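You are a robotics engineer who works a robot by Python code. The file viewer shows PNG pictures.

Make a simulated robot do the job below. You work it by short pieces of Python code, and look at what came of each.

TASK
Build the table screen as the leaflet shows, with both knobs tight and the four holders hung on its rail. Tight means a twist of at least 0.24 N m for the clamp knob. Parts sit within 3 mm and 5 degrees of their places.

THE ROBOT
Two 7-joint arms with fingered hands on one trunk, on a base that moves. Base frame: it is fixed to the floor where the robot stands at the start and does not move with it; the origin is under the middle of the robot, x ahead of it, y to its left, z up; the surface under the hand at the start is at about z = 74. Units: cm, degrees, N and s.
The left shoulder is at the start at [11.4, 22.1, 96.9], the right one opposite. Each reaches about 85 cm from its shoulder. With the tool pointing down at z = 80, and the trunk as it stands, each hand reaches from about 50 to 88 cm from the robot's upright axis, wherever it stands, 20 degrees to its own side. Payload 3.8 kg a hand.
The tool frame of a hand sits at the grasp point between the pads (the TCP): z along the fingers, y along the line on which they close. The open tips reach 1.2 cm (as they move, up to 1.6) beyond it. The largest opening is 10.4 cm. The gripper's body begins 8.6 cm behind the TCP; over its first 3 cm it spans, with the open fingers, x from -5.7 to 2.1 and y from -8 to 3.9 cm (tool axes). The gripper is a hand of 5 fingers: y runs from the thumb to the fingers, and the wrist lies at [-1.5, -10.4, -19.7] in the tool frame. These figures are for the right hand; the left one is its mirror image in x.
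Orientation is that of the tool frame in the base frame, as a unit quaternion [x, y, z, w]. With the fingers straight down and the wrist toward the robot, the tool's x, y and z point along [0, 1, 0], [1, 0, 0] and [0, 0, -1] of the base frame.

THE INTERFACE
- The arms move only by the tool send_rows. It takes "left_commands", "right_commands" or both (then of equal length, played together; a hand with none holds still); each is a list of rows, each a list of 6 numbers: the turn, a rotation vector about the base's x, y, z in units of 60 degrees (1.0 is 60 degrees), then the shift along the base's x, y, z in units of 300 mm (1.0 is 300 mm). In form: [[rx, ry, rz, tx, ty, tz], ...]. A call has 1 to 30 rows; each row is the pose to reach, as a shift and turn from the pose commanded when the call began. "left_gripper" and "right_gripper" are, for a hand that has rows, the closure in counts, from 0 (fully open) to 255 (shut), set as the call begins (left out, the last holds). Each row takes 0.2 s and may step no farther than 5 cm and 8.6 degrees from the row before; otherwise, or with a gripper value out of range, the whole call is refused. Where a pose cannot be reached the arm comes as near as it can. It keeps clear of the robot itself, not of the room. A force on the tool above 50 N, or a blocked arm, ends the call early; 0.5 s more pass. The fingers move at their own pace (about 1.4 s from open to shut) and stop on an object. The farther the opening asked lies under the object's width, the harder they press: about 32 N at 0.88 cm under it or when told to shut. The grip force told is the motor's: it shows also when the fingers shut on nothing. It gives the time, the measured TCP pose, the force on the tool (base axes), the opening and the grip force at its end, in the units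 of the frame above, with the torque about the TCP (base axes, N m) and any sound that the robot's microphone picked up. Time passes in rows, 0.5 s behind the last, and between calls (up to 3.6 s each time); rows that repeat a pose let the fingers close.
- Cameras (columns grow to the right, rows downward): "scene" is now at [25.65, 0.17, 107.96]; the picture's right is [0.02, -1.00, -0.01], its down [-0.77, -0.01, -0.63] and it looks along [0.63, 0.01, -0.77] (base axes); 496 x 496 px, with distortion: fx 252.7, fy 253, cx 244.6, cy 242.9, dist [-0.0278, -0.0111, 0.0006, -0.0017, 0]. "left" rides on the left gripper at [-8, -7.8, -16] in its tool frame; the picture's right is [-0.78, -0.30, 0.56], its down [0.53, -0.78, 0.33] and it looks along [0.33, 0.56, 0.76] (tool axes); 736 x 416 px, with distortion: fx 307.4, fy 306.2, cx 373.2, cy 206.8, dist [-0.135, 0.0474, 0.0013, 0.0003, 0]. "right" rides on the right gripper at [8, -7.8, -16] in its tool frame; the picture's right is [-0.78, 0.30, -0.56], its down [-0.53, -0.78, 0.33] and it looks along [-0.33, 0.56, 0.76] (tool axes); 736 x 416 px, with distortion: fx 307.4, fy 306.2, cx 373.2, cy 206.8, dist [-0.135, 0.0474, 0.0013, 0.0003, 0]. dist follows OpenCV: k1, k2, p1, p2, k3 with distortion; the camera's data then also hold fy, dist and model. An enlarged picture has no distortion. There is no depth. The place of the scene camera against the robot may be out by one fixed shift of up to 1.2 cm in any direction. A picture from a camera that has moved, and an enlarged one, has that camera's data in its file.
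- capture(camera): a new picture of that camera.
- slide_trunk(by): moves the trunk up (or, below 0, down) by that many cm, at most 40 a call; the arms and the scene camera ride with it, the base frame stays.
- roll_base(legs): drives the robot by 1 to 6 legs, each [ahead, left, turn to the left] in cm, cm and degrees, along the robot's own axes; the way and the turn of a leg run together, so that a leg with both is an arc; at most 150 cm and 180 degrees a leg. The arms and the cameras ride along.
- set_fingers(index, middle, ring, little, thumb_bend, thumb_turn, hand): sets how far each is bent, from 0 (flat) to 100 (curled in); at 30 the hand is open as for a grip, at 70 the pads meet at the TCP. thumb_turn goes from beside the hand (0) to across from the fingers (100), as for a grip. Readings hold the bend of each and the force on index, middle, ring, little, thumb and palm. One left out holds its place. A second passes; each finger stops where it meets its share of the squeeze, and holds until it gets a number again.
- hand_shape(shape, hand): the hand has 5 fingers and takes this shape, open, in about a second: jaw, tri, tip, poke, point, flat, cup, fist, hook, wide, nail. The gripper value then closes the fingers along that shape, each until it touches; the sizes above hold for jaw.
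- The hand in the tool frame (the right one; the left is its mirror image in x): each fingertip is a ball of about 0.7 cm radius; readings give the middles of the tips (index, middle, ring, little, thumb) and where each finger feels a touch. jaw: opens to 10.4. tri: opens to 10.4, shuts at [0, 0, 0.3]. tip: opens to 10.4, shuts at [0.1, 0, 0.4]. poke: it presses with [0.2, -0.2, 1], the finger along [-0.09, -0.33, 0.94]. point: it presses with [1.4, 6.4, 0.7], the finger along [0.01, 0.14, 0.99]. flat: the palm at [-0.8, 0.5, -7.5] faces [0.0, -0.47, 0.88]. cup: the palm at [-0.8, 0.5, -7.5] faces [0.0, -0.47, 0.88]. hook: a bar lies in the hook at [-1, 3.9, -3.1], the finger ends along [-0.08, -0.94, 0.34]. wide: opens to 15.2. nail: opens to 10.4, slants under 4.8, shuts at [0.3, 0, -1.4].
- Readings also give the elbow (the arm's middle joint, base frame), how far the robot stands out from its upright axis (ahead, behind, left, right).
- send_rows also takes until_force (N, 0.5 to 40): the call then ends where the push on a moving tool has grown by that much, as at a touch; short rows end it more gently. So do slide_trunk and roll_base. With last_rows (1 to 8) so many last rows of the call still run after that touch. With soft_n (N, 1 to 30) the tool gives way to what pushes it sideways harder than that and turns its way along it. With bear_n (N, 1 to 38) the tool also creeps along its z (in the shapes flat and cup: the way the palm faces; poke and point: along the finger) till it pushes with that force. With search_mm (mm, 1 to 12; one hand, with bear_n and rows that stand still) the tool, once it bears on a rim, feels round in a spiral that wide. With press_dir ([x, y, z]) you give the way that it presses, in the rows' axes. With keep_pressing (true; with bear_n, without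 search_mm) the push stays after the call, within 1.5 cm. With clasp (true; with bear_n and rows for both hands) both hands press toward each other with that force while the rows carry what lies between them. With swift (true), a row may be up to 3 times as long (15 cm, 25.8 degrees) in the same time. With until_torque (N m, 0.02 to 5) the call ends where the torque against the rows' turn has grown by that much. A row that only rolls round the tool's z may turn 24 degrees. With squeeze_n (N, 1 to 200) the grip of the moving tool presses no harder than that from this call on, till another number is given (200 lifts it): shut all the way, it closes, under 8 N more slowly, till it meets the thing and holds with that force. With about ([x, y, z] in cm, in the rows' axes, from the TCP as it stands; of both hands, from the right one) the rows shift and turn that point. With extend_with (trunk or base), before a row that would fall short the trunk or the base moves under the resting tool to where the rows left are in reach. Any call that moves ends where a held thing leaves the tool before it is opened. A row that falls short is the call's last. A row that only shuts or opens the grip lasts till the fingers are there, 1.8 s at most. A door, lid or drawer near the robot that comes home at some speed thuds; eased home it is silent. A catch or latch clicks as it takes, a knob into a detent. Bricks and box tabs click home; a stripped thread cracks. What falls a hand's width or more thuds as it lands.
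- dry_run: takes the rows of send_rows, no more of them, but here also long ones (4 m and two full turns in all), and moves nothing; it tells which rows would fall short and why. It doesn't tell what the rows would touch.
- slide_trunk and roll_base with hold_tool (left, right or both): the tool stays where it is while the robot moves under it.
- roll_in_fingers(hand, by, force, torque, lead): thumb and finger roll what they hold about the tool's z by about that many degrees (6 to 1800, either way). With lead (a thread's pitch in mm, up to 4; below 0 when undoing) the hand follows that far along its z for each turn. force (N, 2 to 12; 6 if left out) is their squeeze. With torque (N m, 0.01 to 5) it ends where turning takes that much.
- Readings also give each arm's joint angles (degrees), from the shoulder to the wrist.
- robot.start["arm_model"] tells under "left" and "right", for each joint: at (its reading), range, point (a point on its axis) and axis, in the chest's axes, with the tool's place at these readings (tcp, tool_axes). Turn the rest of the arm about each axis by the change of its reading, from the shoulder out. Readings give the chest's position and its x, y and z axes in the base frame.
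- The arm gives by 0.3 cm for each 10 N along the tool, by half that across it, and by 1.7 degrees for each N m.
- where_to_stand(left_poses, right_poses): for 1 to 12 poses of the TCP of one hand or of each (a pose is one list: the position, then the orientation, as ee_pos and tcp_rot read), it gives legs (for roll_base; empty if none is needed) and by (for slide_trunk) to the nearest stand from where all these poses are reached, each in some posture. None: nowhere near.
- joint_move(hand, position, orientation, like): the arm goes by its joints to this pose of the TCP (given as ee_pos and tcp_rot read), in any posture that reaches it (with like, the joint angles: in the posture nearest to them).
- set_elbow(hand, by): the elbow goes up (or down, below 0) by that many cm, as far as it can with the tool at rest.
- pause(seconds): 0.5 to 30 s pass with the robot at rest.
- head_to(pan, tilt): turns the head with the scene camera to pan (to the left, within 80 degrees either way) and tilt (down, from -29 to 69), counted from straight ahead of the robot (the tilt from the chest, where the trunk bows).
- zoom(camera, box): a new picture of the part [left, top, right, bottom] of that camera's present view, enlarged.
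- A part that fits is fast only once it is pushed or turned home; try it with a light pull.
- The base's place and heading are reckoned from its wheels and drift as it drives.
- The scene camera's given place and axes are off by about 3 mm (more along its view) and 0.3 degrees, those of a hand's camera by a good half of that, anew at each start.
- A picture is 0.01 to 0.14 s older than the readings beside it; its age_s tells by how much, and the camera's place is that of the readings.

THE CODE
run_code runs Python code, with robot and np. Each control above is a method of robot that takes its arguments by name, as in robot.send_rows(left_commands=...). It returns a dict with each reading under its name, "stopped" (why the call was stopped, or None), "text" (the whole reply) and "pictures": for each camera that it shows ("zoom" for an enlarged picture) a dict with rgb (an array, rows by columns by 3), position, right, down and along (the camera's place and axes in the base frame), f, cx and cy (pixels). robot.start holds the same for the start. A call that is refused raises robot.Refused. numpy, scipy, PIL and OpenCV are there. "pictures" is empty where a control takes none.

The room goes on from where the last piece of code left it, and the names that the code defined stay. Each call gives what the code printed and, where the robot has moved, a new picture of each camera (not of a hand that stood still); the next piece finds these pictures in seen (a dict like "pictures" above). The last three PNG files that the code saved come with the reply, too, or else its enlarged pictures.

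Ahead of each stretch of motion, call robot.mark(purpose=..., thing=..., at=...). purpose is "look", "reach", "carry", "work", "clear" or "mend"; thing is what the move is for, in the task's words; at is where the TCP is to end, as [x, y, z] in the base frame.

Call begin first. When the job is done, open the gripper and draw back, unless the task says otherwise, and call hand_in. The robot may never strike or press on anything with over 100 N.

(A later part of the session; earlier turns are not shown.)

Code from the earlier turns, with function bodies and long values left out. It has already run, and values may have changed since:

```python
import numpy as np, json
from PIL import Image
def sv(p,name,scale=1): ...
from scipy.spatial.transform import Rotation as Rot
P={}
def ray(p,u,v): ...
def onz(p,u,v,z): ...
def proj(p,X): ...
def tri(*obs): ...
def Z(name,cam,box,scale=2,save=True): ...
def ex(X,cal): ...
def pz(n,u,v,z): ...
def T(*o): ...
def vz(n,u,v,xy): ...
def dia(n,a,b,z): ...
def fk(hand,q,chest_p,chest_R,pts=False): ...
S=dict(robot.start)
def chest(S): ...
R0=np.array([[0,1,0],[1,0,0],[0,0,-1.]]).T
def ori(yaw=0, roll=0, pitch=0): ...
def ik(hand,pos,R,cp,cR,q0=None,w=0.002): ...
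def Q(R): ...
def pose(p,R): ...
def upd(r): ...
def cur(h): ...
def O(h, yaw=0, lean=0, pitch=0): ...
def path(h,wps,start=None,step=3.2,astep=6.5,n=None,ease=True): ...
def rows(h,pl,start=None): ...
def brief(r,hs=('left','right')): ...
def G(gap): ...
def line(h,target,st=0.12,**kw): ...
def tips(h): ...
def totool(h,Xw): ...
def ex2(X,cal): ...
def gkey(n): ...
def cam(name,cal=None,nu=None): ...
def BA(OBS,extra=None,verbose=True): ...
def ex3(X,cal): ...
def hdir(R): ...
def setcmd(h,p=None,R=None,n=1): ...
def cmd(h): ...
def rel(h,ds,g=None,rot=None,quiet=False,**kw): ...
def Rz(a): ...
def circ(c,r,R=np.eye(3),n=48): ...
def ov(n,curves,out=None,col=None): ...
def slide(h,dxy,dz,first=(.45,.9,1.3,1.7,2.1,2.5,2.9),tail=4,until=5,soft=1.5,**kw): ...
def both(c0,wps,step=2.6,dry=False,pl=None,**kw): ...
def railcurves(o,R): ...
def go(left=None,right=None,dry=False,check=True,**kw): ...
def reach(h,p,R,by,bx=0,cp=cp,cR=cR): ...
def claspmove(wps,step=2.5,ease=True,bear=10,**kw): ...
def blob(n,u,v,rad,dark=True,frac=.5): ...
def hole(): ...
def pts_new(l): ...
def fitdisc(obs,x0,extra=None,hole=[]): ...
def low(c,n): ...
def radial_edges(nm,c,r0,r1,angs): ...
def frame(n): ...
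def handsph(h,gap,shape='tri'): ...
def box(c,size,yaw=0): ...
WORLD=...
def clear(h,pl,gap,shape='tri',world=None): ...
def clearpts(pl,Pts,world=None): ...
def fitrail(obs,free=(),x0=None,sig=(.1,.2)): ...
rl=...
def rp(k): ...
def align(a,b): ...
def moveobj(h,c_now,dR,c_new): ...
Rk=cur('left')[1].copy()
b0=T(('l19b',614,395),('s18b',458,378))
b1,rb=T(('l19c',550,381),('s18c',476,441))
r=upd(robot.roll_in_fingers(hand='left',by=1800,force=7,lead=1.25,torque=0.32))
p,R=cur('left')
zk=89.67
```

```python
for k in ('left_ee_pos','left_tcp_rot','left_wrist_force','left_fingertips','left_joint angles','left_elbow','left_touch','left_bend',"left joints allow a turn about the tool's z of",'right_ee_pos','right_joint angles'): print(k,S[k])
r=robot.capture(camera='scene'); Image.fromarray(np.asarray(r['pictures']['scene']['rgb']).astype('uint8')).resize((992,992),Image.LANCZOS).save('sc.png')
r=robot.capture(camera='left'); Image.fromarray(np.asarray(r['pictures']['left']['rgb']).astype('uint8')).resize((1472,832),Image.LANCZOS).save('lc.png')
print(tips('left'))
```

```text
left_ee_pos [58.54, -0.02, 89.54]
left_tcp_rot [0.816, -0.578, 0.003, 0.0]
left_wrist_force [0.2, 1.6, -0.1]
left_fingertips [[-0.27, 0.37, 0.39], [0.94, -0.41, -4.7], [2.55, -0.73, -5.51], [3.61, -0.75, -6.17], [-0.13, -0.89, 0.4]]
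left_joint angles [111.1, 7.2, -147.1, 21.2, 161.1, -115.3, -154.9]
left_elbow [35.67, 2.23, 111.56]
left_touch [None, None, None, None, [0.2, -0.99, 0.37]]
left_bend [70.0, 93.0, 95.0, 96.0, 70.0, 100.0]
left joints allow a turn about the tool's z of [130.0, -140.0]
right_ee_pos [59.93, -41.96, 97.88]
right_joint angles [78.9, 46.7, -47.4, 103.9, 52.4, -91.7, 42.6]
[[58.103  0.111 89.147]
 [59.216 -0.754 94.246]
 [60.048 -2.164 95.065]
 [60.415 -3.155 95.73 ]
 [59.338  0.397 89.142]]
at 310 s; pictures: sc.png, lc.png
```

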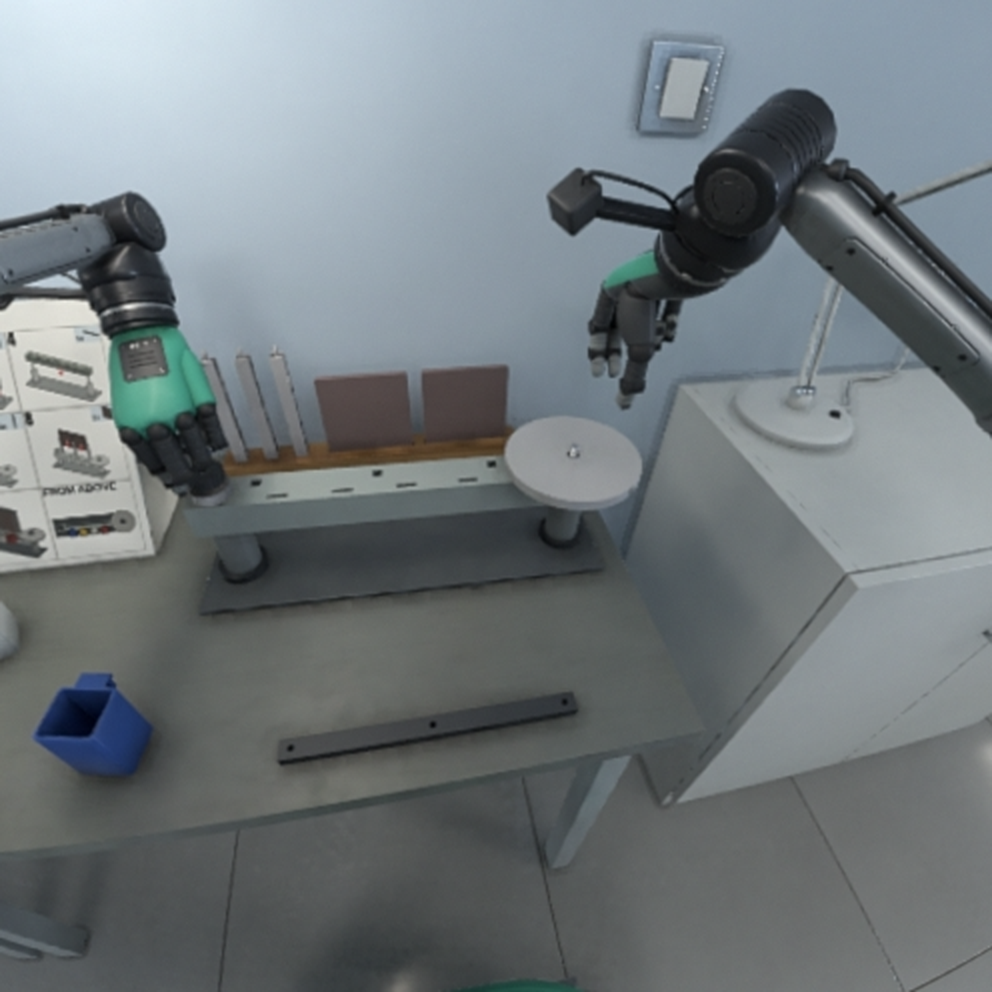

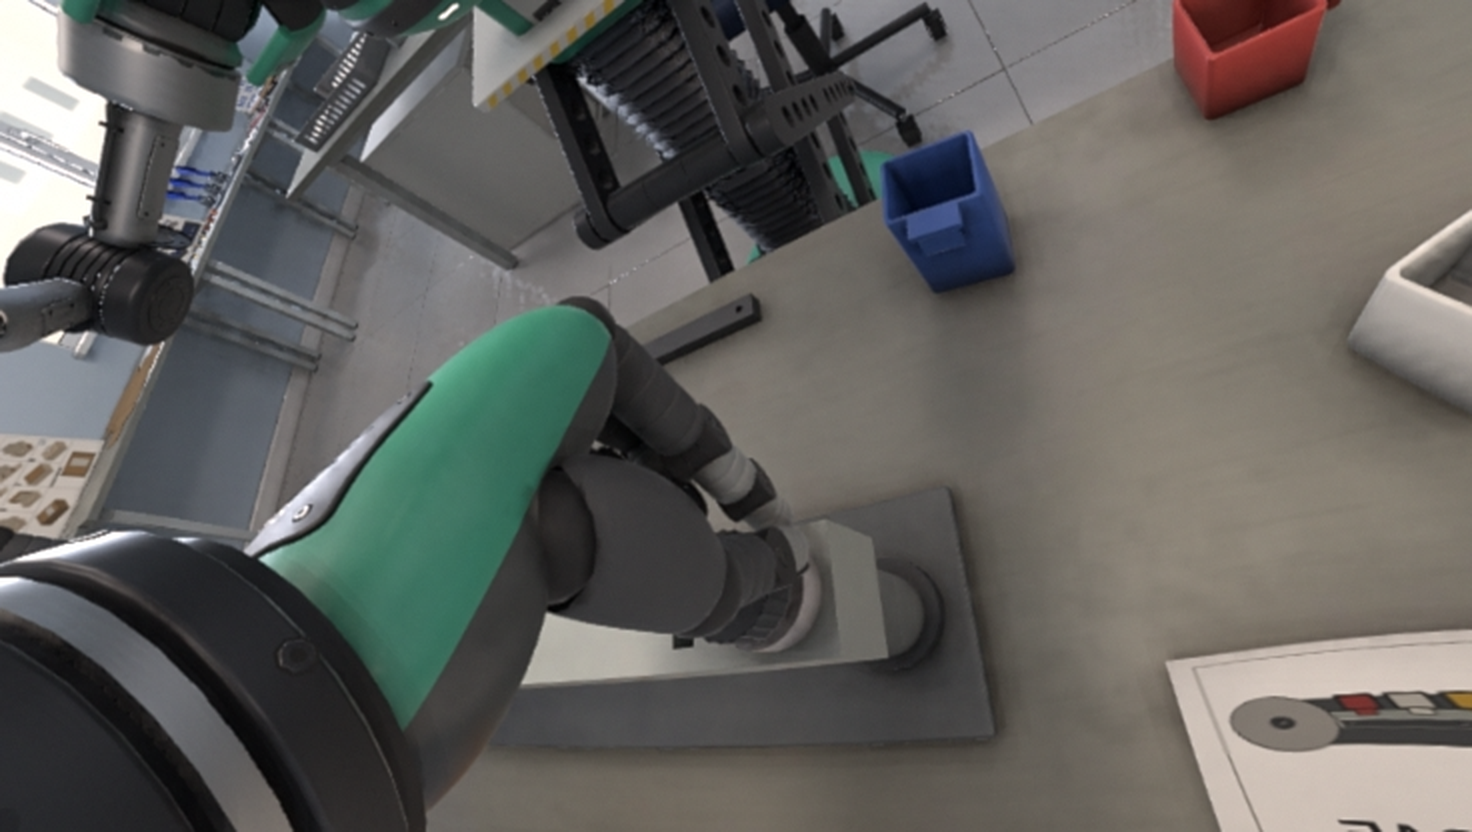

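```python
K1=np.array([60.03,-1.76])
robot.mark(purpose='mend',thing='left clamp knob',at=[60.0,-1.76,92.0])
p,R=cur('left')
wp=[(p+[-0.1,0.4,1.5],O('left',-157)),(np.array([58.9,-0.2,92.8]),O('left',-135)),(np.array([59.7,-1.3,93.2]),O('left',-65)),(np.r_[K1,92.0],O('left',5))]
r=go(left=wp,lg=G(4.6),astep=7.6,squeeze_n=20)
print(S['left_fingertips'],tips('left'))
```

```text
t 315.6 stopped: None
  left [59.96, -1.95, 92.02] F [0.3, 1.0, -0.2] M [-0.03, -0.01, -0.01] gap 4.38 gf 0.1 ff [0.0, 0.0, 0.1, 0.1, 0.0, 0.0]
   > left joints allow a turn about the tool's z of: [140.0, -130.0]
  err left [-0.07 -0.19  0.02] 0.17 q [131.9, 48.3, -123.3, 104.2, 72.7, -56.5, 66.4]
[[0.03, 3.01, 0.52], [0.94, -0.41, -4.7], [2.55, -0.73, -5.51], [3.61, -0.75, -6.17], [0.03, -3.16, 0.31]] [[62.956 -1.662 91.5  ]
 [59.47  -1.036 96.717]
 [59.012  0.543 97.523]
 [58.901  1.599 98.18 ]
 [56.809 -2.193 91.71 ]]
at 316 s; pictures: scene, left
```

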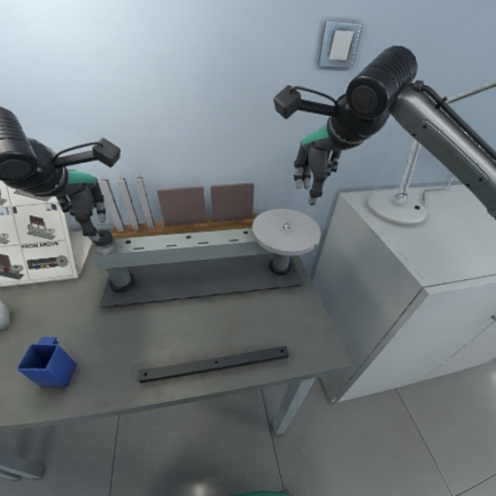

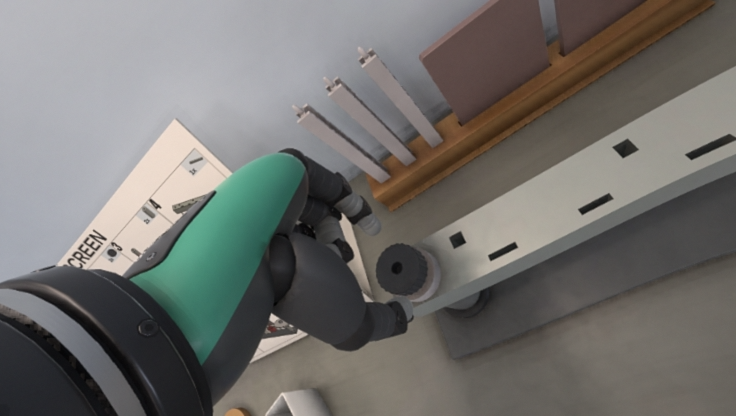

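```python
Z('l60','left',[360,230,460,330]); Z('s60','scene',[75,210,145,280]); Z('l60p','left',[280,30,480,230])
kn=[circ(np.r_[K1,89.66],1.75),circ(np.r_[K1,88.26],1.75),circ(np.r_[K1,87.86],1.9),circ(np.r_[K1,89.66],.4)]
ov('l60',kn); ov('s60',kn)
```

```text
at 316 s; pictures: l60p.png, l60_o.png, s60_o.png
```

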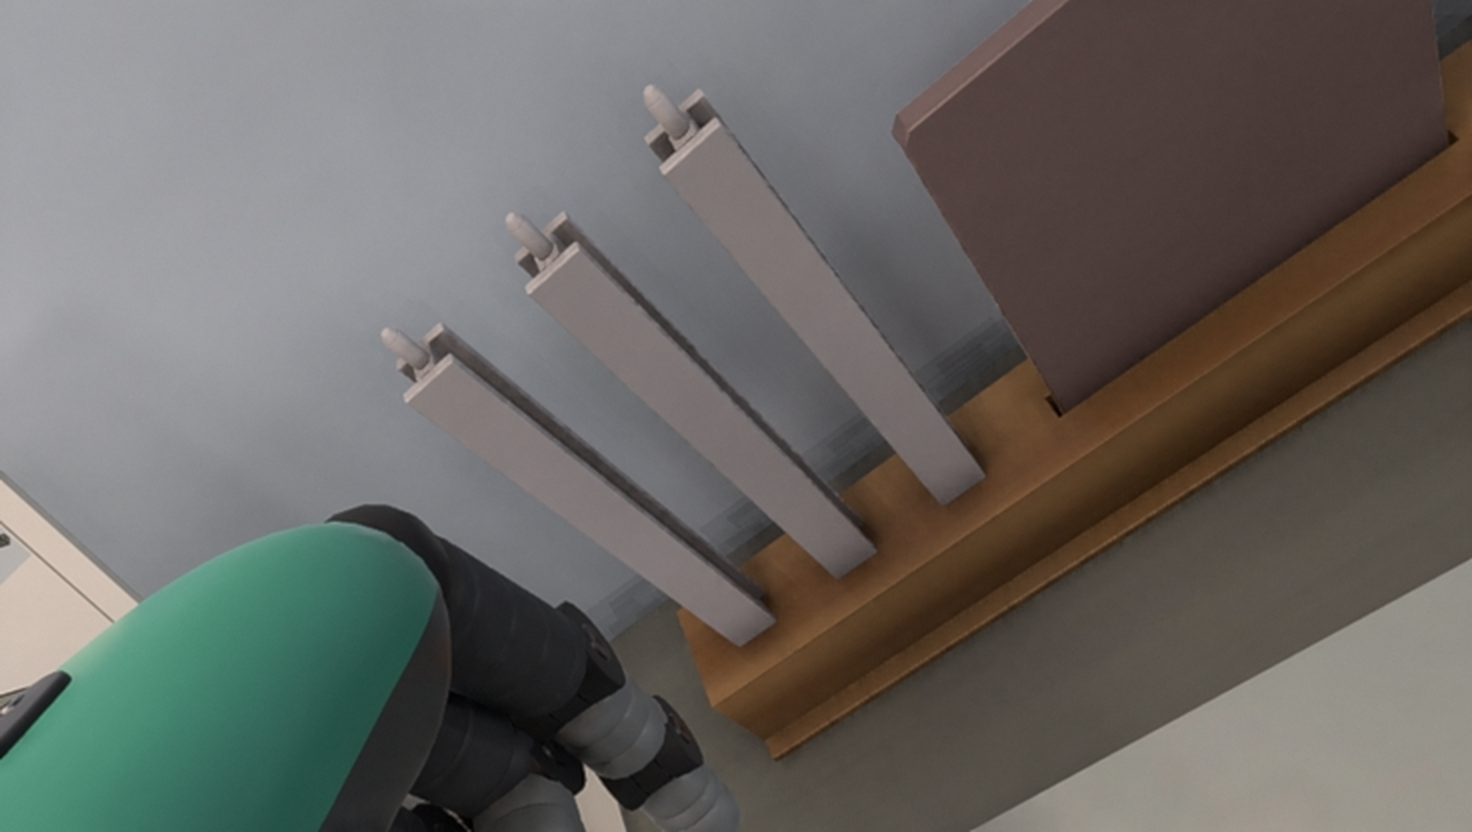

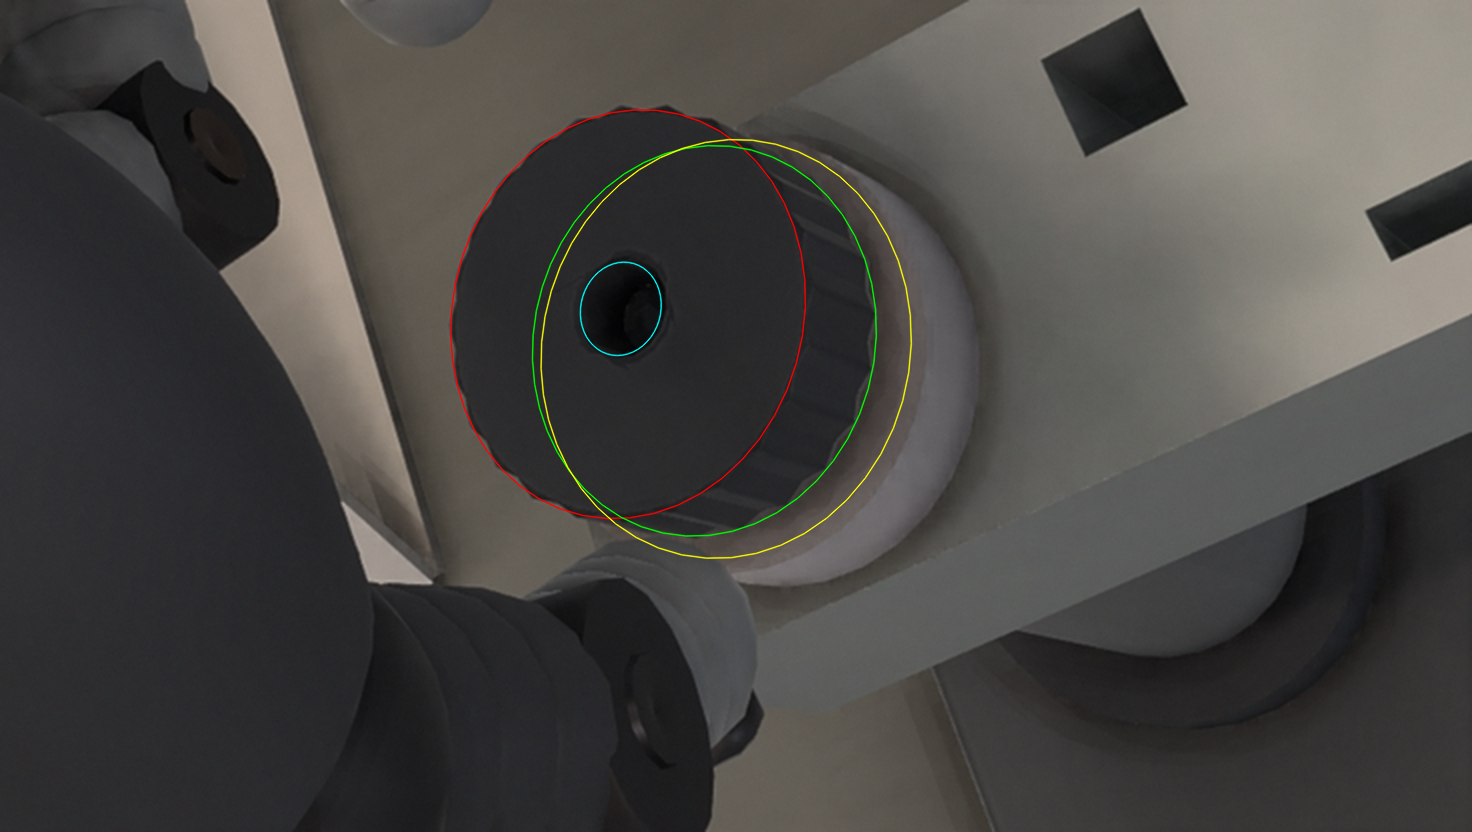

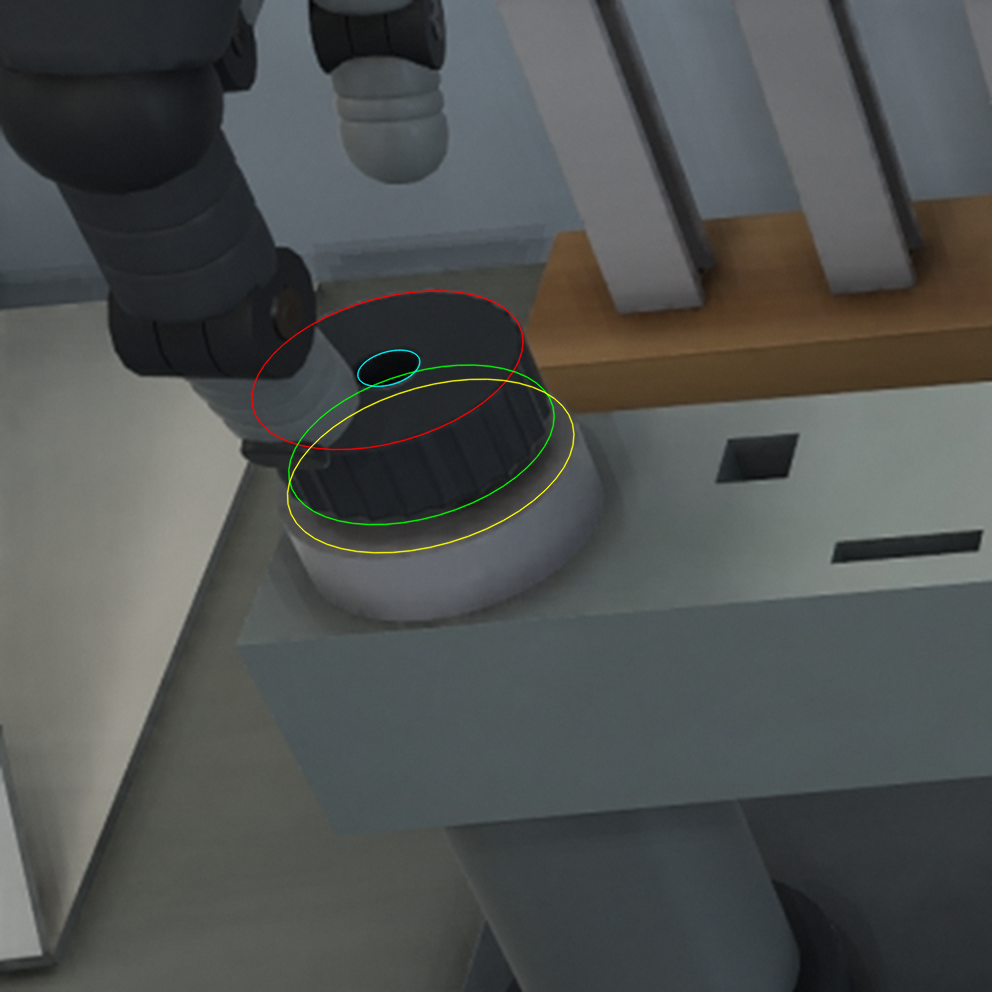

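```python
robot.mark(purpose='reach',thing='left clamp knob',at=[60.05,-1.76,89.45])
setcmd('left')
r=go(left=[(np.array([60.08,-1.76,89.45]),O('left',5))],step=1.0)
r=rel('left',[[0,0,0]]*3,g=255,squeeze_n=20)
print(S['left_fingertips'],tips('left')[[0,4]])
print(r['text'])
```

```text
t 317.1 stopped: None
  left [59.96, -1.74, 89.56] F [-0.3, 0.8, 0.4] M [0.01, 0.02, -0.03] gap 4.38 gf 0.1 ff [0.0, 0.0, 0.0, 0.0, 0.0, 0.0]
   > left joints allow a turn about the tool's z of: [140.0, -140.0]
  err left [-0.12  0.02  0.11] 0.25 q [127.9, 49.0, -122.0, 104.4, 68.7, -55.9, 68.0]
t 318.9 stopped: None
  left [59.96, -1.74, 89.53] F [-0.4, 0.7, -0.5] M [0.0, -0.02, 0.06] gap 2.99 gf 20.3 ff [13.7, 0.1, 0.0, 0.0, 13.9, 0.0]
   > left_mean force: [0.06, 0.26, 0.02]
   > left_touch: [[-0.09, 1.9, 0.42], -, -, -, [0.09, -1.53, 0.25]]
   > right_mean force: [-0.03, 0.09, -0.12]
   > left joints allow a turn about the tool's z of: [140.0, -140.0]
[[-0.03, 2.26, 0.39], [0.9, -0.35, -5.41], [2.55, -0.7, -6.15], [3.56, -0.87, -6.8], [-0.08, -1.98, 0.31]] [[62.214 -1.576 89.14 ]
 [57.994 -1.991 89.22 ]]
time_s: 318.9
left_ee_pos: [59.96, -1.74, 89.53]
left_tcp_rot: [0.676, 0.737, -0.001, 0.001]
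left_wrist_force: [-0.4, 0.7, -0.5]
left_mean force: [0.06, 0.26, 0.02]
left_moment: [0.0, -0.02, 0.06]
left_finger_gap: 2.99
left_gripper_force: 20.3
left_shape: tip
left_bend: [57.0, 98.0, 100.0, 100.0, 60.0, 100.0]
left_finger forces: [13.7, 0.1, 0.0, 0.0, 13.9, 0.0]
left_fingertips: [[-0.03, 2.26, 0.39], [0.9, -0.35, -5.41], [2.55, -0.7, -6.15], [3.56, -0.87, -6.8], [-0.08, -1.98, 0.31]]
left_touch: [[-0.09, 1.9, 0.42], -, -, -, [0.09, -1.53, 0.25]]
left_joint angles: [127.9, 49.0, -122.0, 104.4, 68.6, -55.9, 68.1]
left_elbow: [25.97, 20.51, 117.09]
right_ee_pos: [59.93, -41.98, 97.89]
right_tcp_rot: [0.708, 0.706, 0.0, 0.0]
right_wrist_force: [0.2, -0.1, 0.1]
right_mean force: [-0.03, 0.09, -0.12]
right_moment: [0.0, -0.02, -0.02]
right_finger_gap: 4.32
right_gripper_force: 0.0
right_shape: tri
right_bend: [54.0, 54.0, 95.0, 96.0, 52.0, 100.0]
right_finger forces: [0.0, 0.0, 0.0, 0.1, 0.0, 0.0]
right_fingertips: [[0.96, 2.79, 0.4], [-0.94, 2.75, 0.46], [-2.53, -0.72, -5.57], [-3.65, -0.89, -6.05], [0.01, -2.88, 0.21]]
right_joint angles: [79.1, 46.7, -47.4, 103.9, 52.4, -91.9, 42.6]
right_elbow: [28.66, -63.69, 102.64]
left joints allow a turn about the tool's z of: [140.0, -140.0]
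trunk travel left (down, up): [-17.7, 27.9]
robot x, y, heading: [0.34, -22.66, 1.0]
stands out: [65.8, 32.2, 50.3, 49.9]
chest position: [3.24, -22.37, 110.13]
chest axes: [[0.9787, 0.0175, -0.2044], [-0.0179, 0.9998, 0.0], [0.2044, 0.0037, 0.9789]]
head pan, tilt: [-8.0, 30.0]
at 319 s; pictures: scene, left
```

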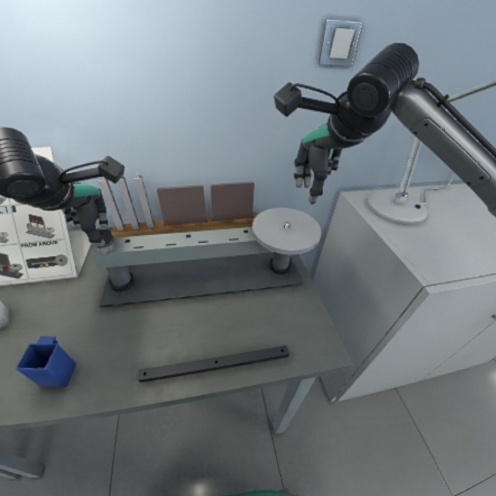

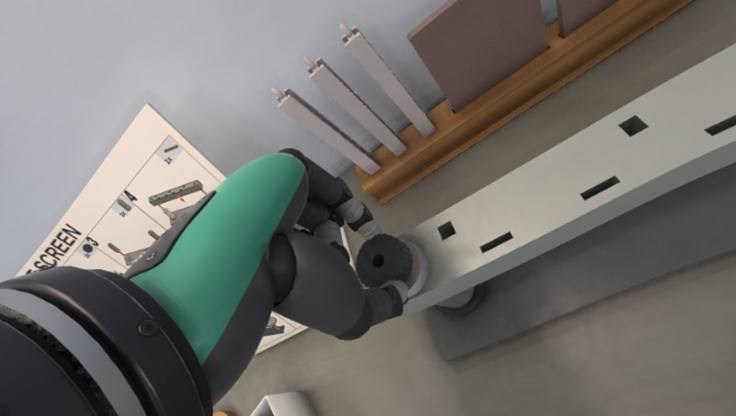

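```python
Z('s61a','scene',[75,210,145,280],save=False); Z('l61a','left',[345,220,445,320],save=False)
robot.mark(purpose='work',thing='left clamp knob',at=[60.0,-1.76,89.5])
n=30
r=rel('left',[[0,0,0]]*n,rot=[[0,0,-2.0*(i+1)] for i in range(n)],until_torque=0.32,about=[0.1,-0.03,0])
print(hdir(cur('left')[1]) if 0 else Rot.from_matrix(cur('left')[1]@R0.T).as_euler('zyx',degrees=True))
print(S['left_fingertips'],tips('left')[[0,4]])
Z('s61b','scene',[75,210,145,280],save=False); Z('l61b','left',[345,220,445,320])
Image.fromarray(np.hstack([P['s61a']['rgb'],P['s61b']['rgb']])).save('s61.png')
```

```text
t 325.6 stopped: stopped in row 23 (left hand): the torque grew by the amount asked; the commanded pose is now the measured one
  left [59.58, -2.07, 89.47] F [-4.4, -4.1, 0.6] M [-0.02, -0.01, 0.32] gap 2.73 gf 20.3 ff [15.6, 0.0, 0.1, 0.1, 21.5, 0.0]
   > left_touch: [[-0.12, 1.67, 0.43], -, -, -, [0.12, -1.64, 0.28]]
   > left joints allow a turn about the tool's z of: [100.0, -180.0]
   > stopped in row 23 (left hand): the torque grew by the amount asked; the commanded pose is now the measured one
[-37.024   0.256   0.257]
[[-0.18, 2.02, 0.43], [0.95, -0.18, -5.98], [2.51, -0.35, -6.55], [3.73, -0.47, -7.09], [-0.19, -1.98, 0.22]] [[61.082 -3.428 89.027]
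 [57.884 -1.028 89.262]]
at 326 s; pictures: scene, left, l61b.png, s61.png
```

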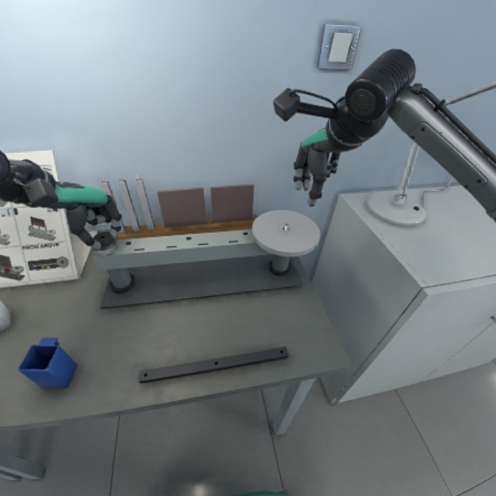

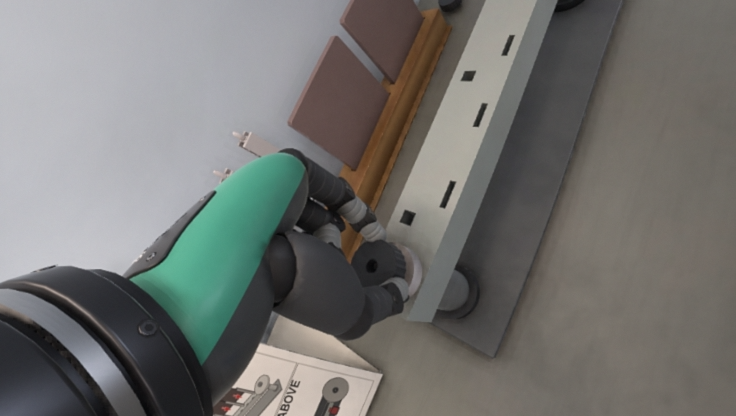

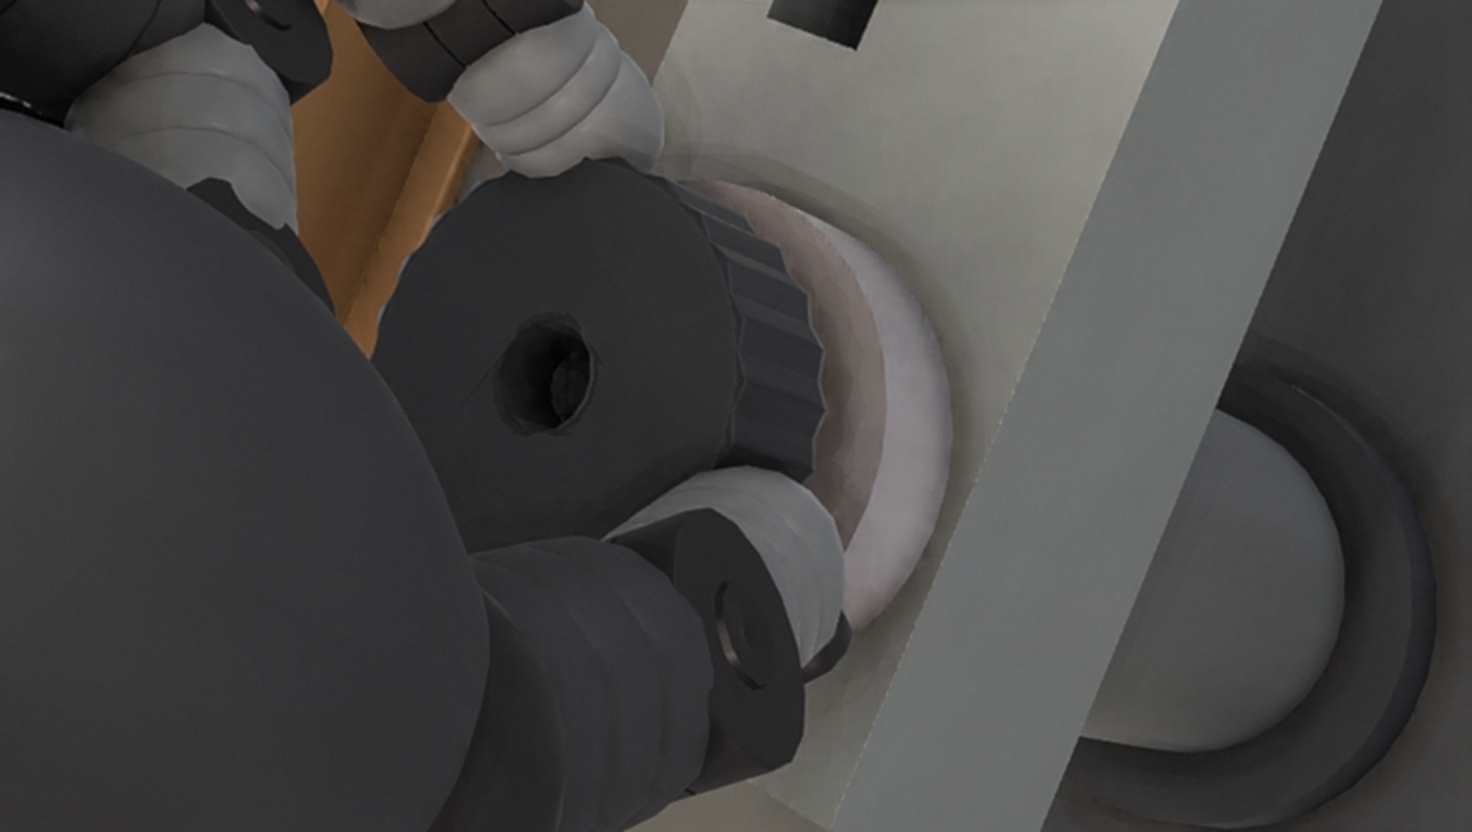

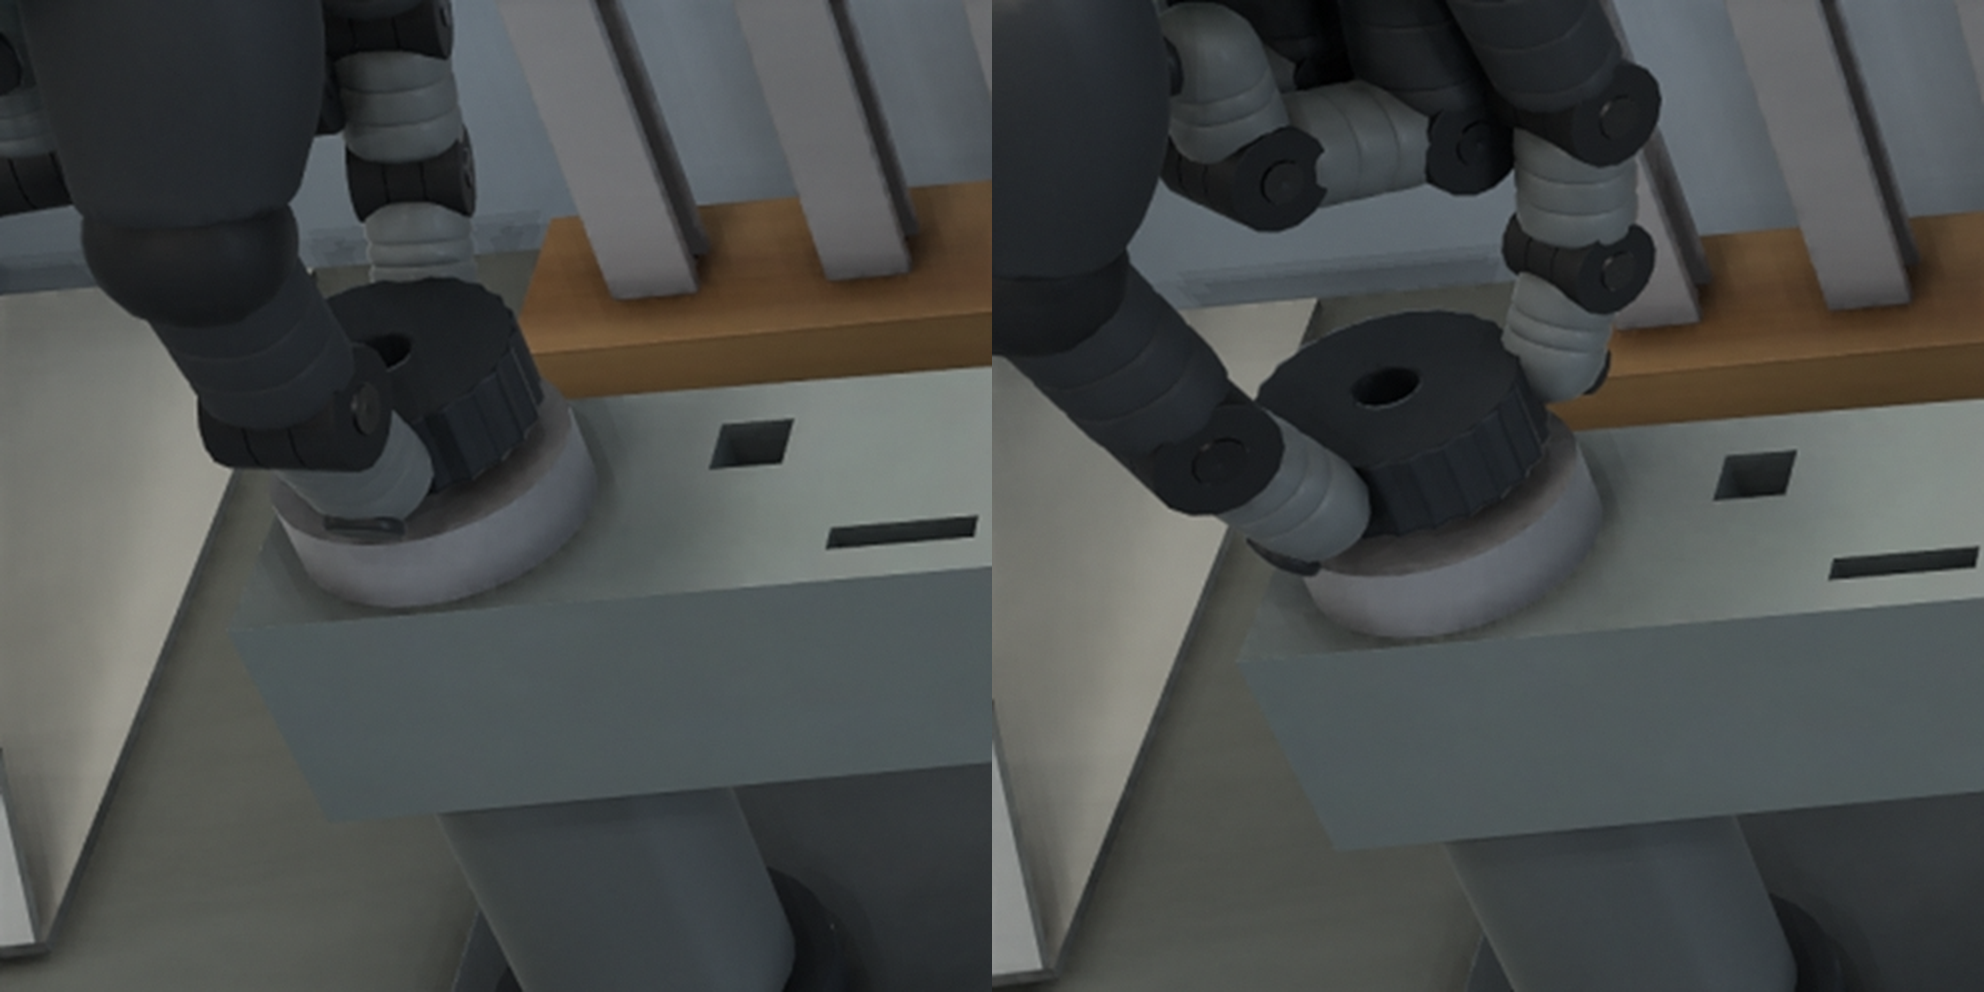

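```python
r=robot.capture(camera='left'); print(r['text'][:1500]); print(r.keys())
r=robot.dry_run(left_commands=[[0,0,0,0,0,0.05]]); print(r['text'])
```

```text
taken
dict_keys(['stopped', 'text', 'taken', 'pictures'])
every row is in reach
left fingertips at the last pose, as now bent (base frame): [[61.3, -3.4, 90.6], [60.2, -1.2, 96.9], [61.0, 0.2, 97.6], [61.7, 1.2, 98.1], [58.2, -1.0, 90.7]]
at 326 s; pictures: scene
```

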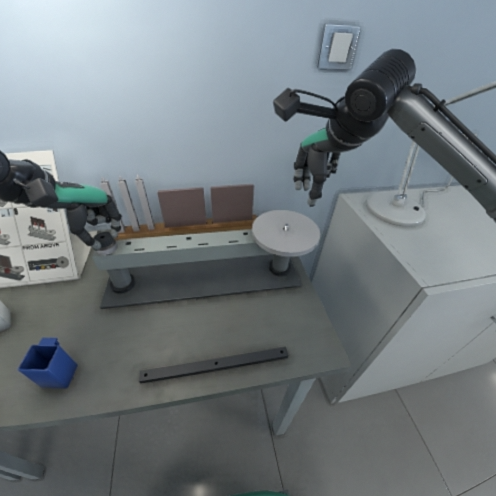

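```python
r=robot.capture(camera='right'); P['r62f']=r['pictures']['right']
Image.fromarray(np.asarray(r['pictures']['right']['rgb']).astype('uint8')).resize((1472,832),Image.LANCZOS).save('rc.png')
print({k:(v[0].round(1),v[1].round(1)) for k,v in WORLD.items()})
```

```text
{'table': (array([59. ,  0. , 70.1]), array([26. , 47.5,  4. ])), 'rail': (array([ 60.8, -20.7,  84.7]), array([ 2.3, 21.4,  2. ])), 'plate': (array([ 60.8, -20.7,  74.6]), array([ 5.9, 22.6,  0.6])), 'sp1': (array([60. , -1.8, 82. ]), array([2.1, 2.1, 7. ])), 'sp2': (array([ 61.6, -39.6,  79. ]), array([2.2, 2.2, 4. ])), 'stud2': (array([ 61.6, -39.6,  87.5]), array([0.6, 0.6, 1.5])), 'cab': (array([ 68., -85.,  60.]), array([22. , 20.5, 22.2])), 'blue': (array([40.8,  5.5, 77.8]), array([3. , 2.5, 3.7]))}
at 326 s; pictures: rc.png
```

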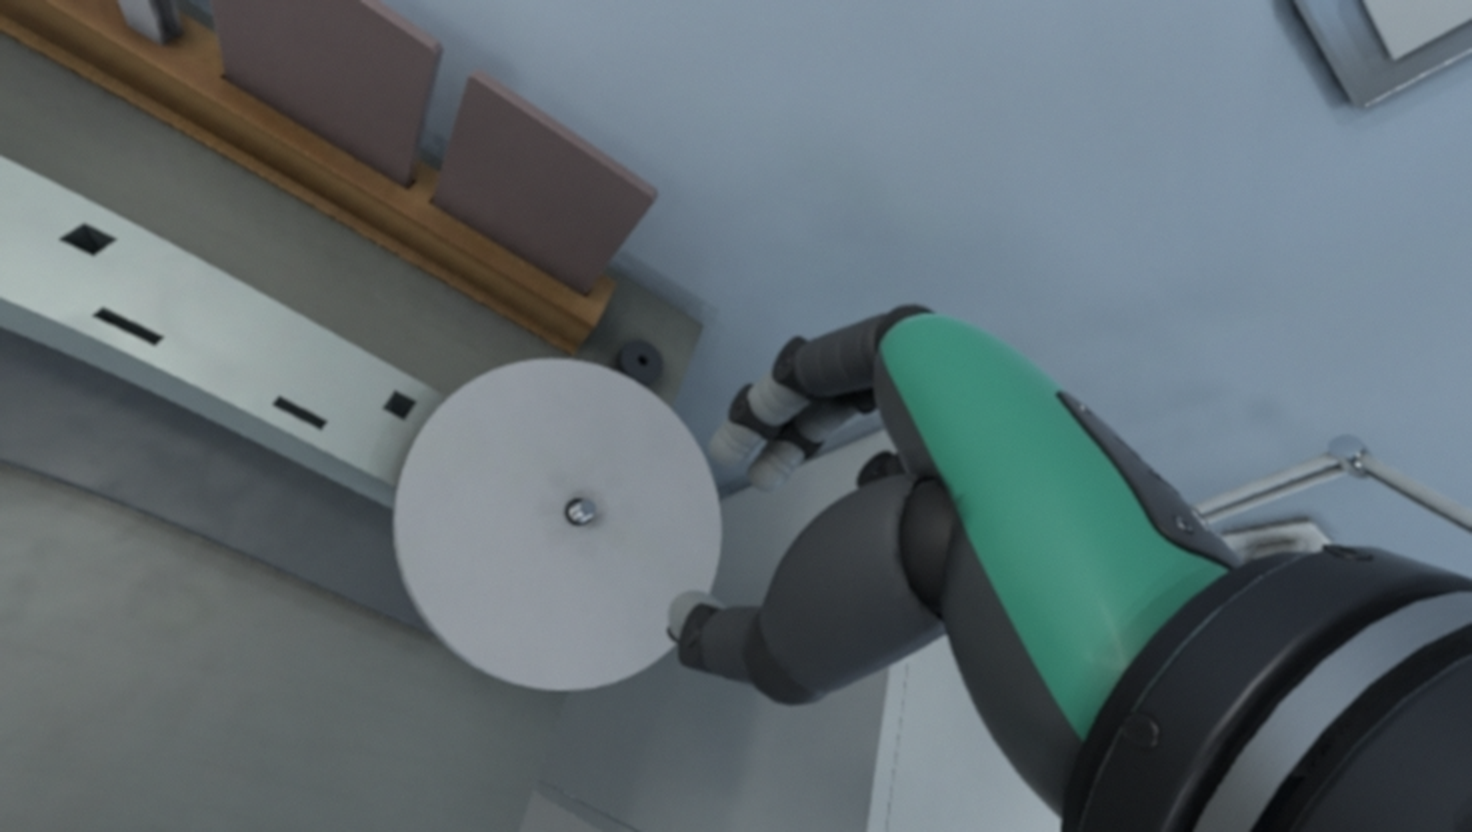

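```python
Z('r62','right',[270,80,390,200]); Z('r62w','right',[620,0,736,70]); Z('s62w','scene',[300,5,380,85])
```

```text
at 326 s; pictures: r62.png, r62w.png, s62w.png
```

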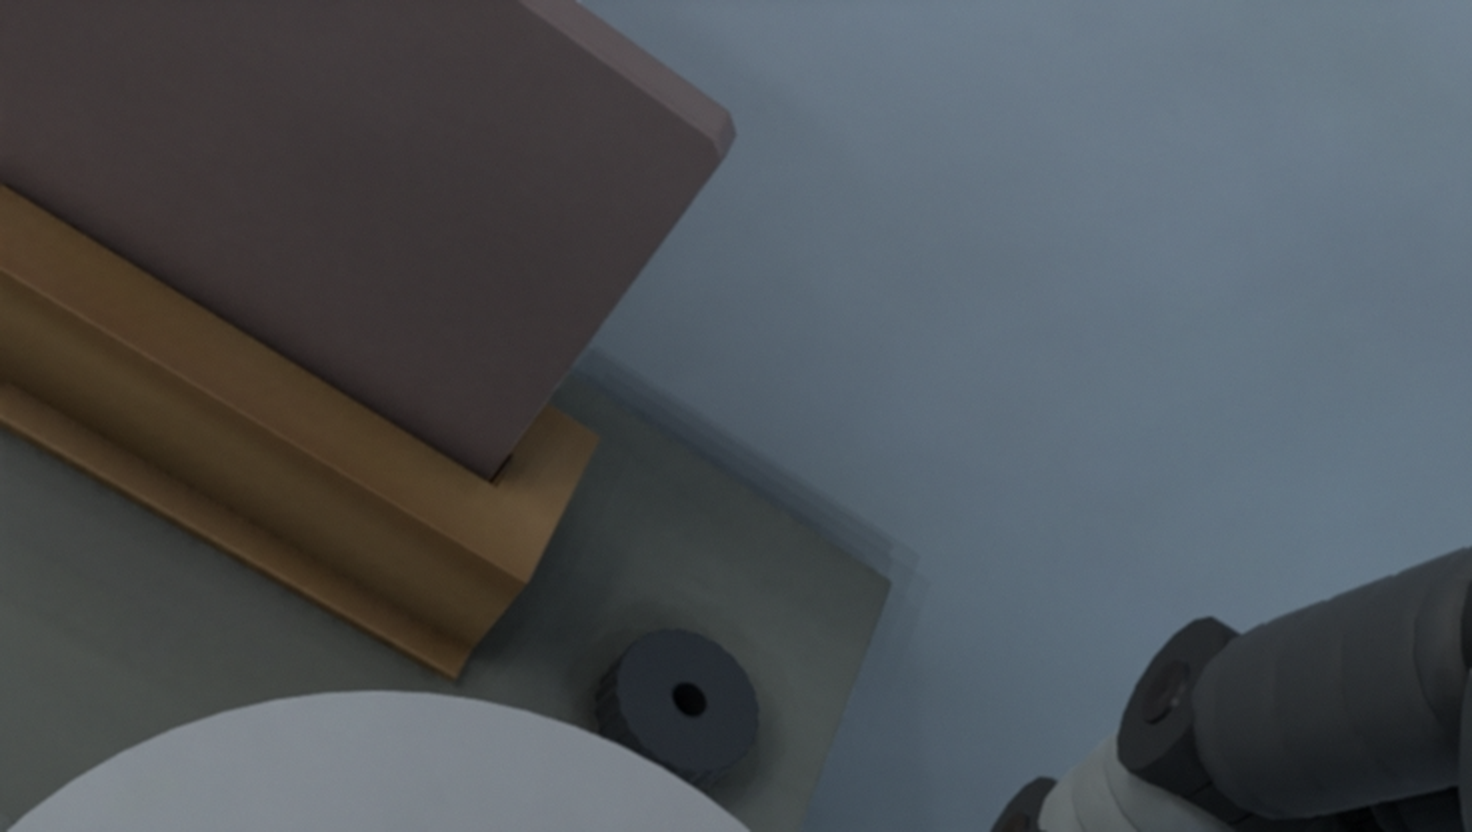

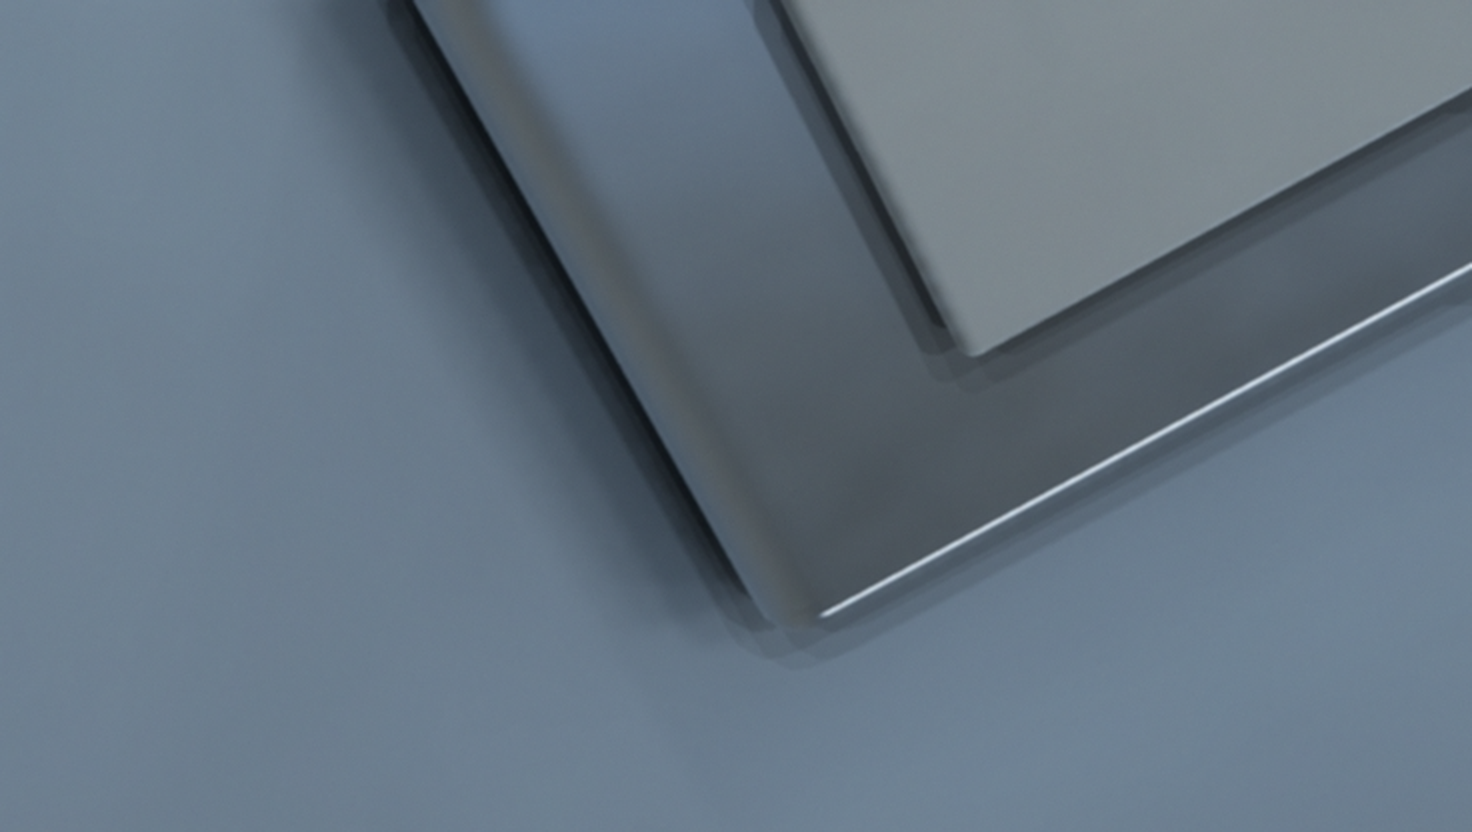

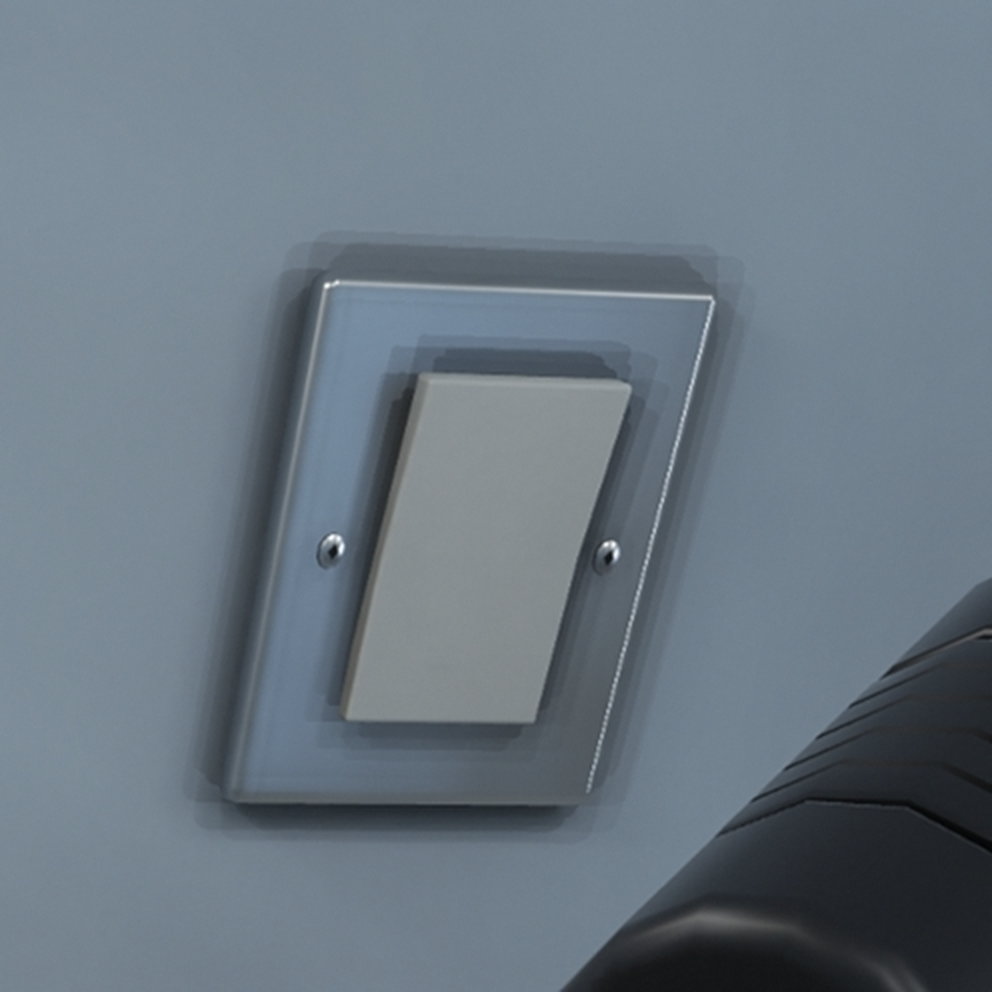

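```python
print('switch',T(('r62w',805,625),('s62w',585,803)),T(('r62w',975,357),('s62w',535,722)))
KB=pz('r62',688,699,75.92); print('knobB',KB)
print('table corner',pz('r62',890,583,74.1),pz('r62',570,372,74.1),pz('r62',805,820,74.1))
print('rack',pz('r62',598,436,78),pz('r62',527,582,78),pz('r62',455,680,74.3),'panel',pz('r62',492,482,78),pz('r62',722,160,89.3))
print(robot.where_to_stand(right_poses=[list(np.r_[KB[:2],75.6])+list(Rot.from_matrix(O('right',y)).as_quat()) for y in (30,50)])['text'])
```

```text
switch (array([ 87.852, -58.382, 115.188]), [0.02, 0.02]) (array([ 87.584, -56.686, 116.594]), [0.02, 0.02])
knobB [ 78.612 -41.202  75.92 ]
table corner [ 86.499 -44.769  74.1  ] [ 85.944 -35.248  74.1  ] [ 78.843 -45.411  74.1  ]
rack [ 81.65  -36.349  78.   ] [ 77.355 -36.702  78.   ] [ 76.66  -36.778  74.3  ] panel [ 78.972 -35.032  78.   ] [ 78.855 -34.938  89.3  ]
legs: [[15.0, 0.0, 0.0]]
by: -10.0
at 326 s; pictures: scene
```

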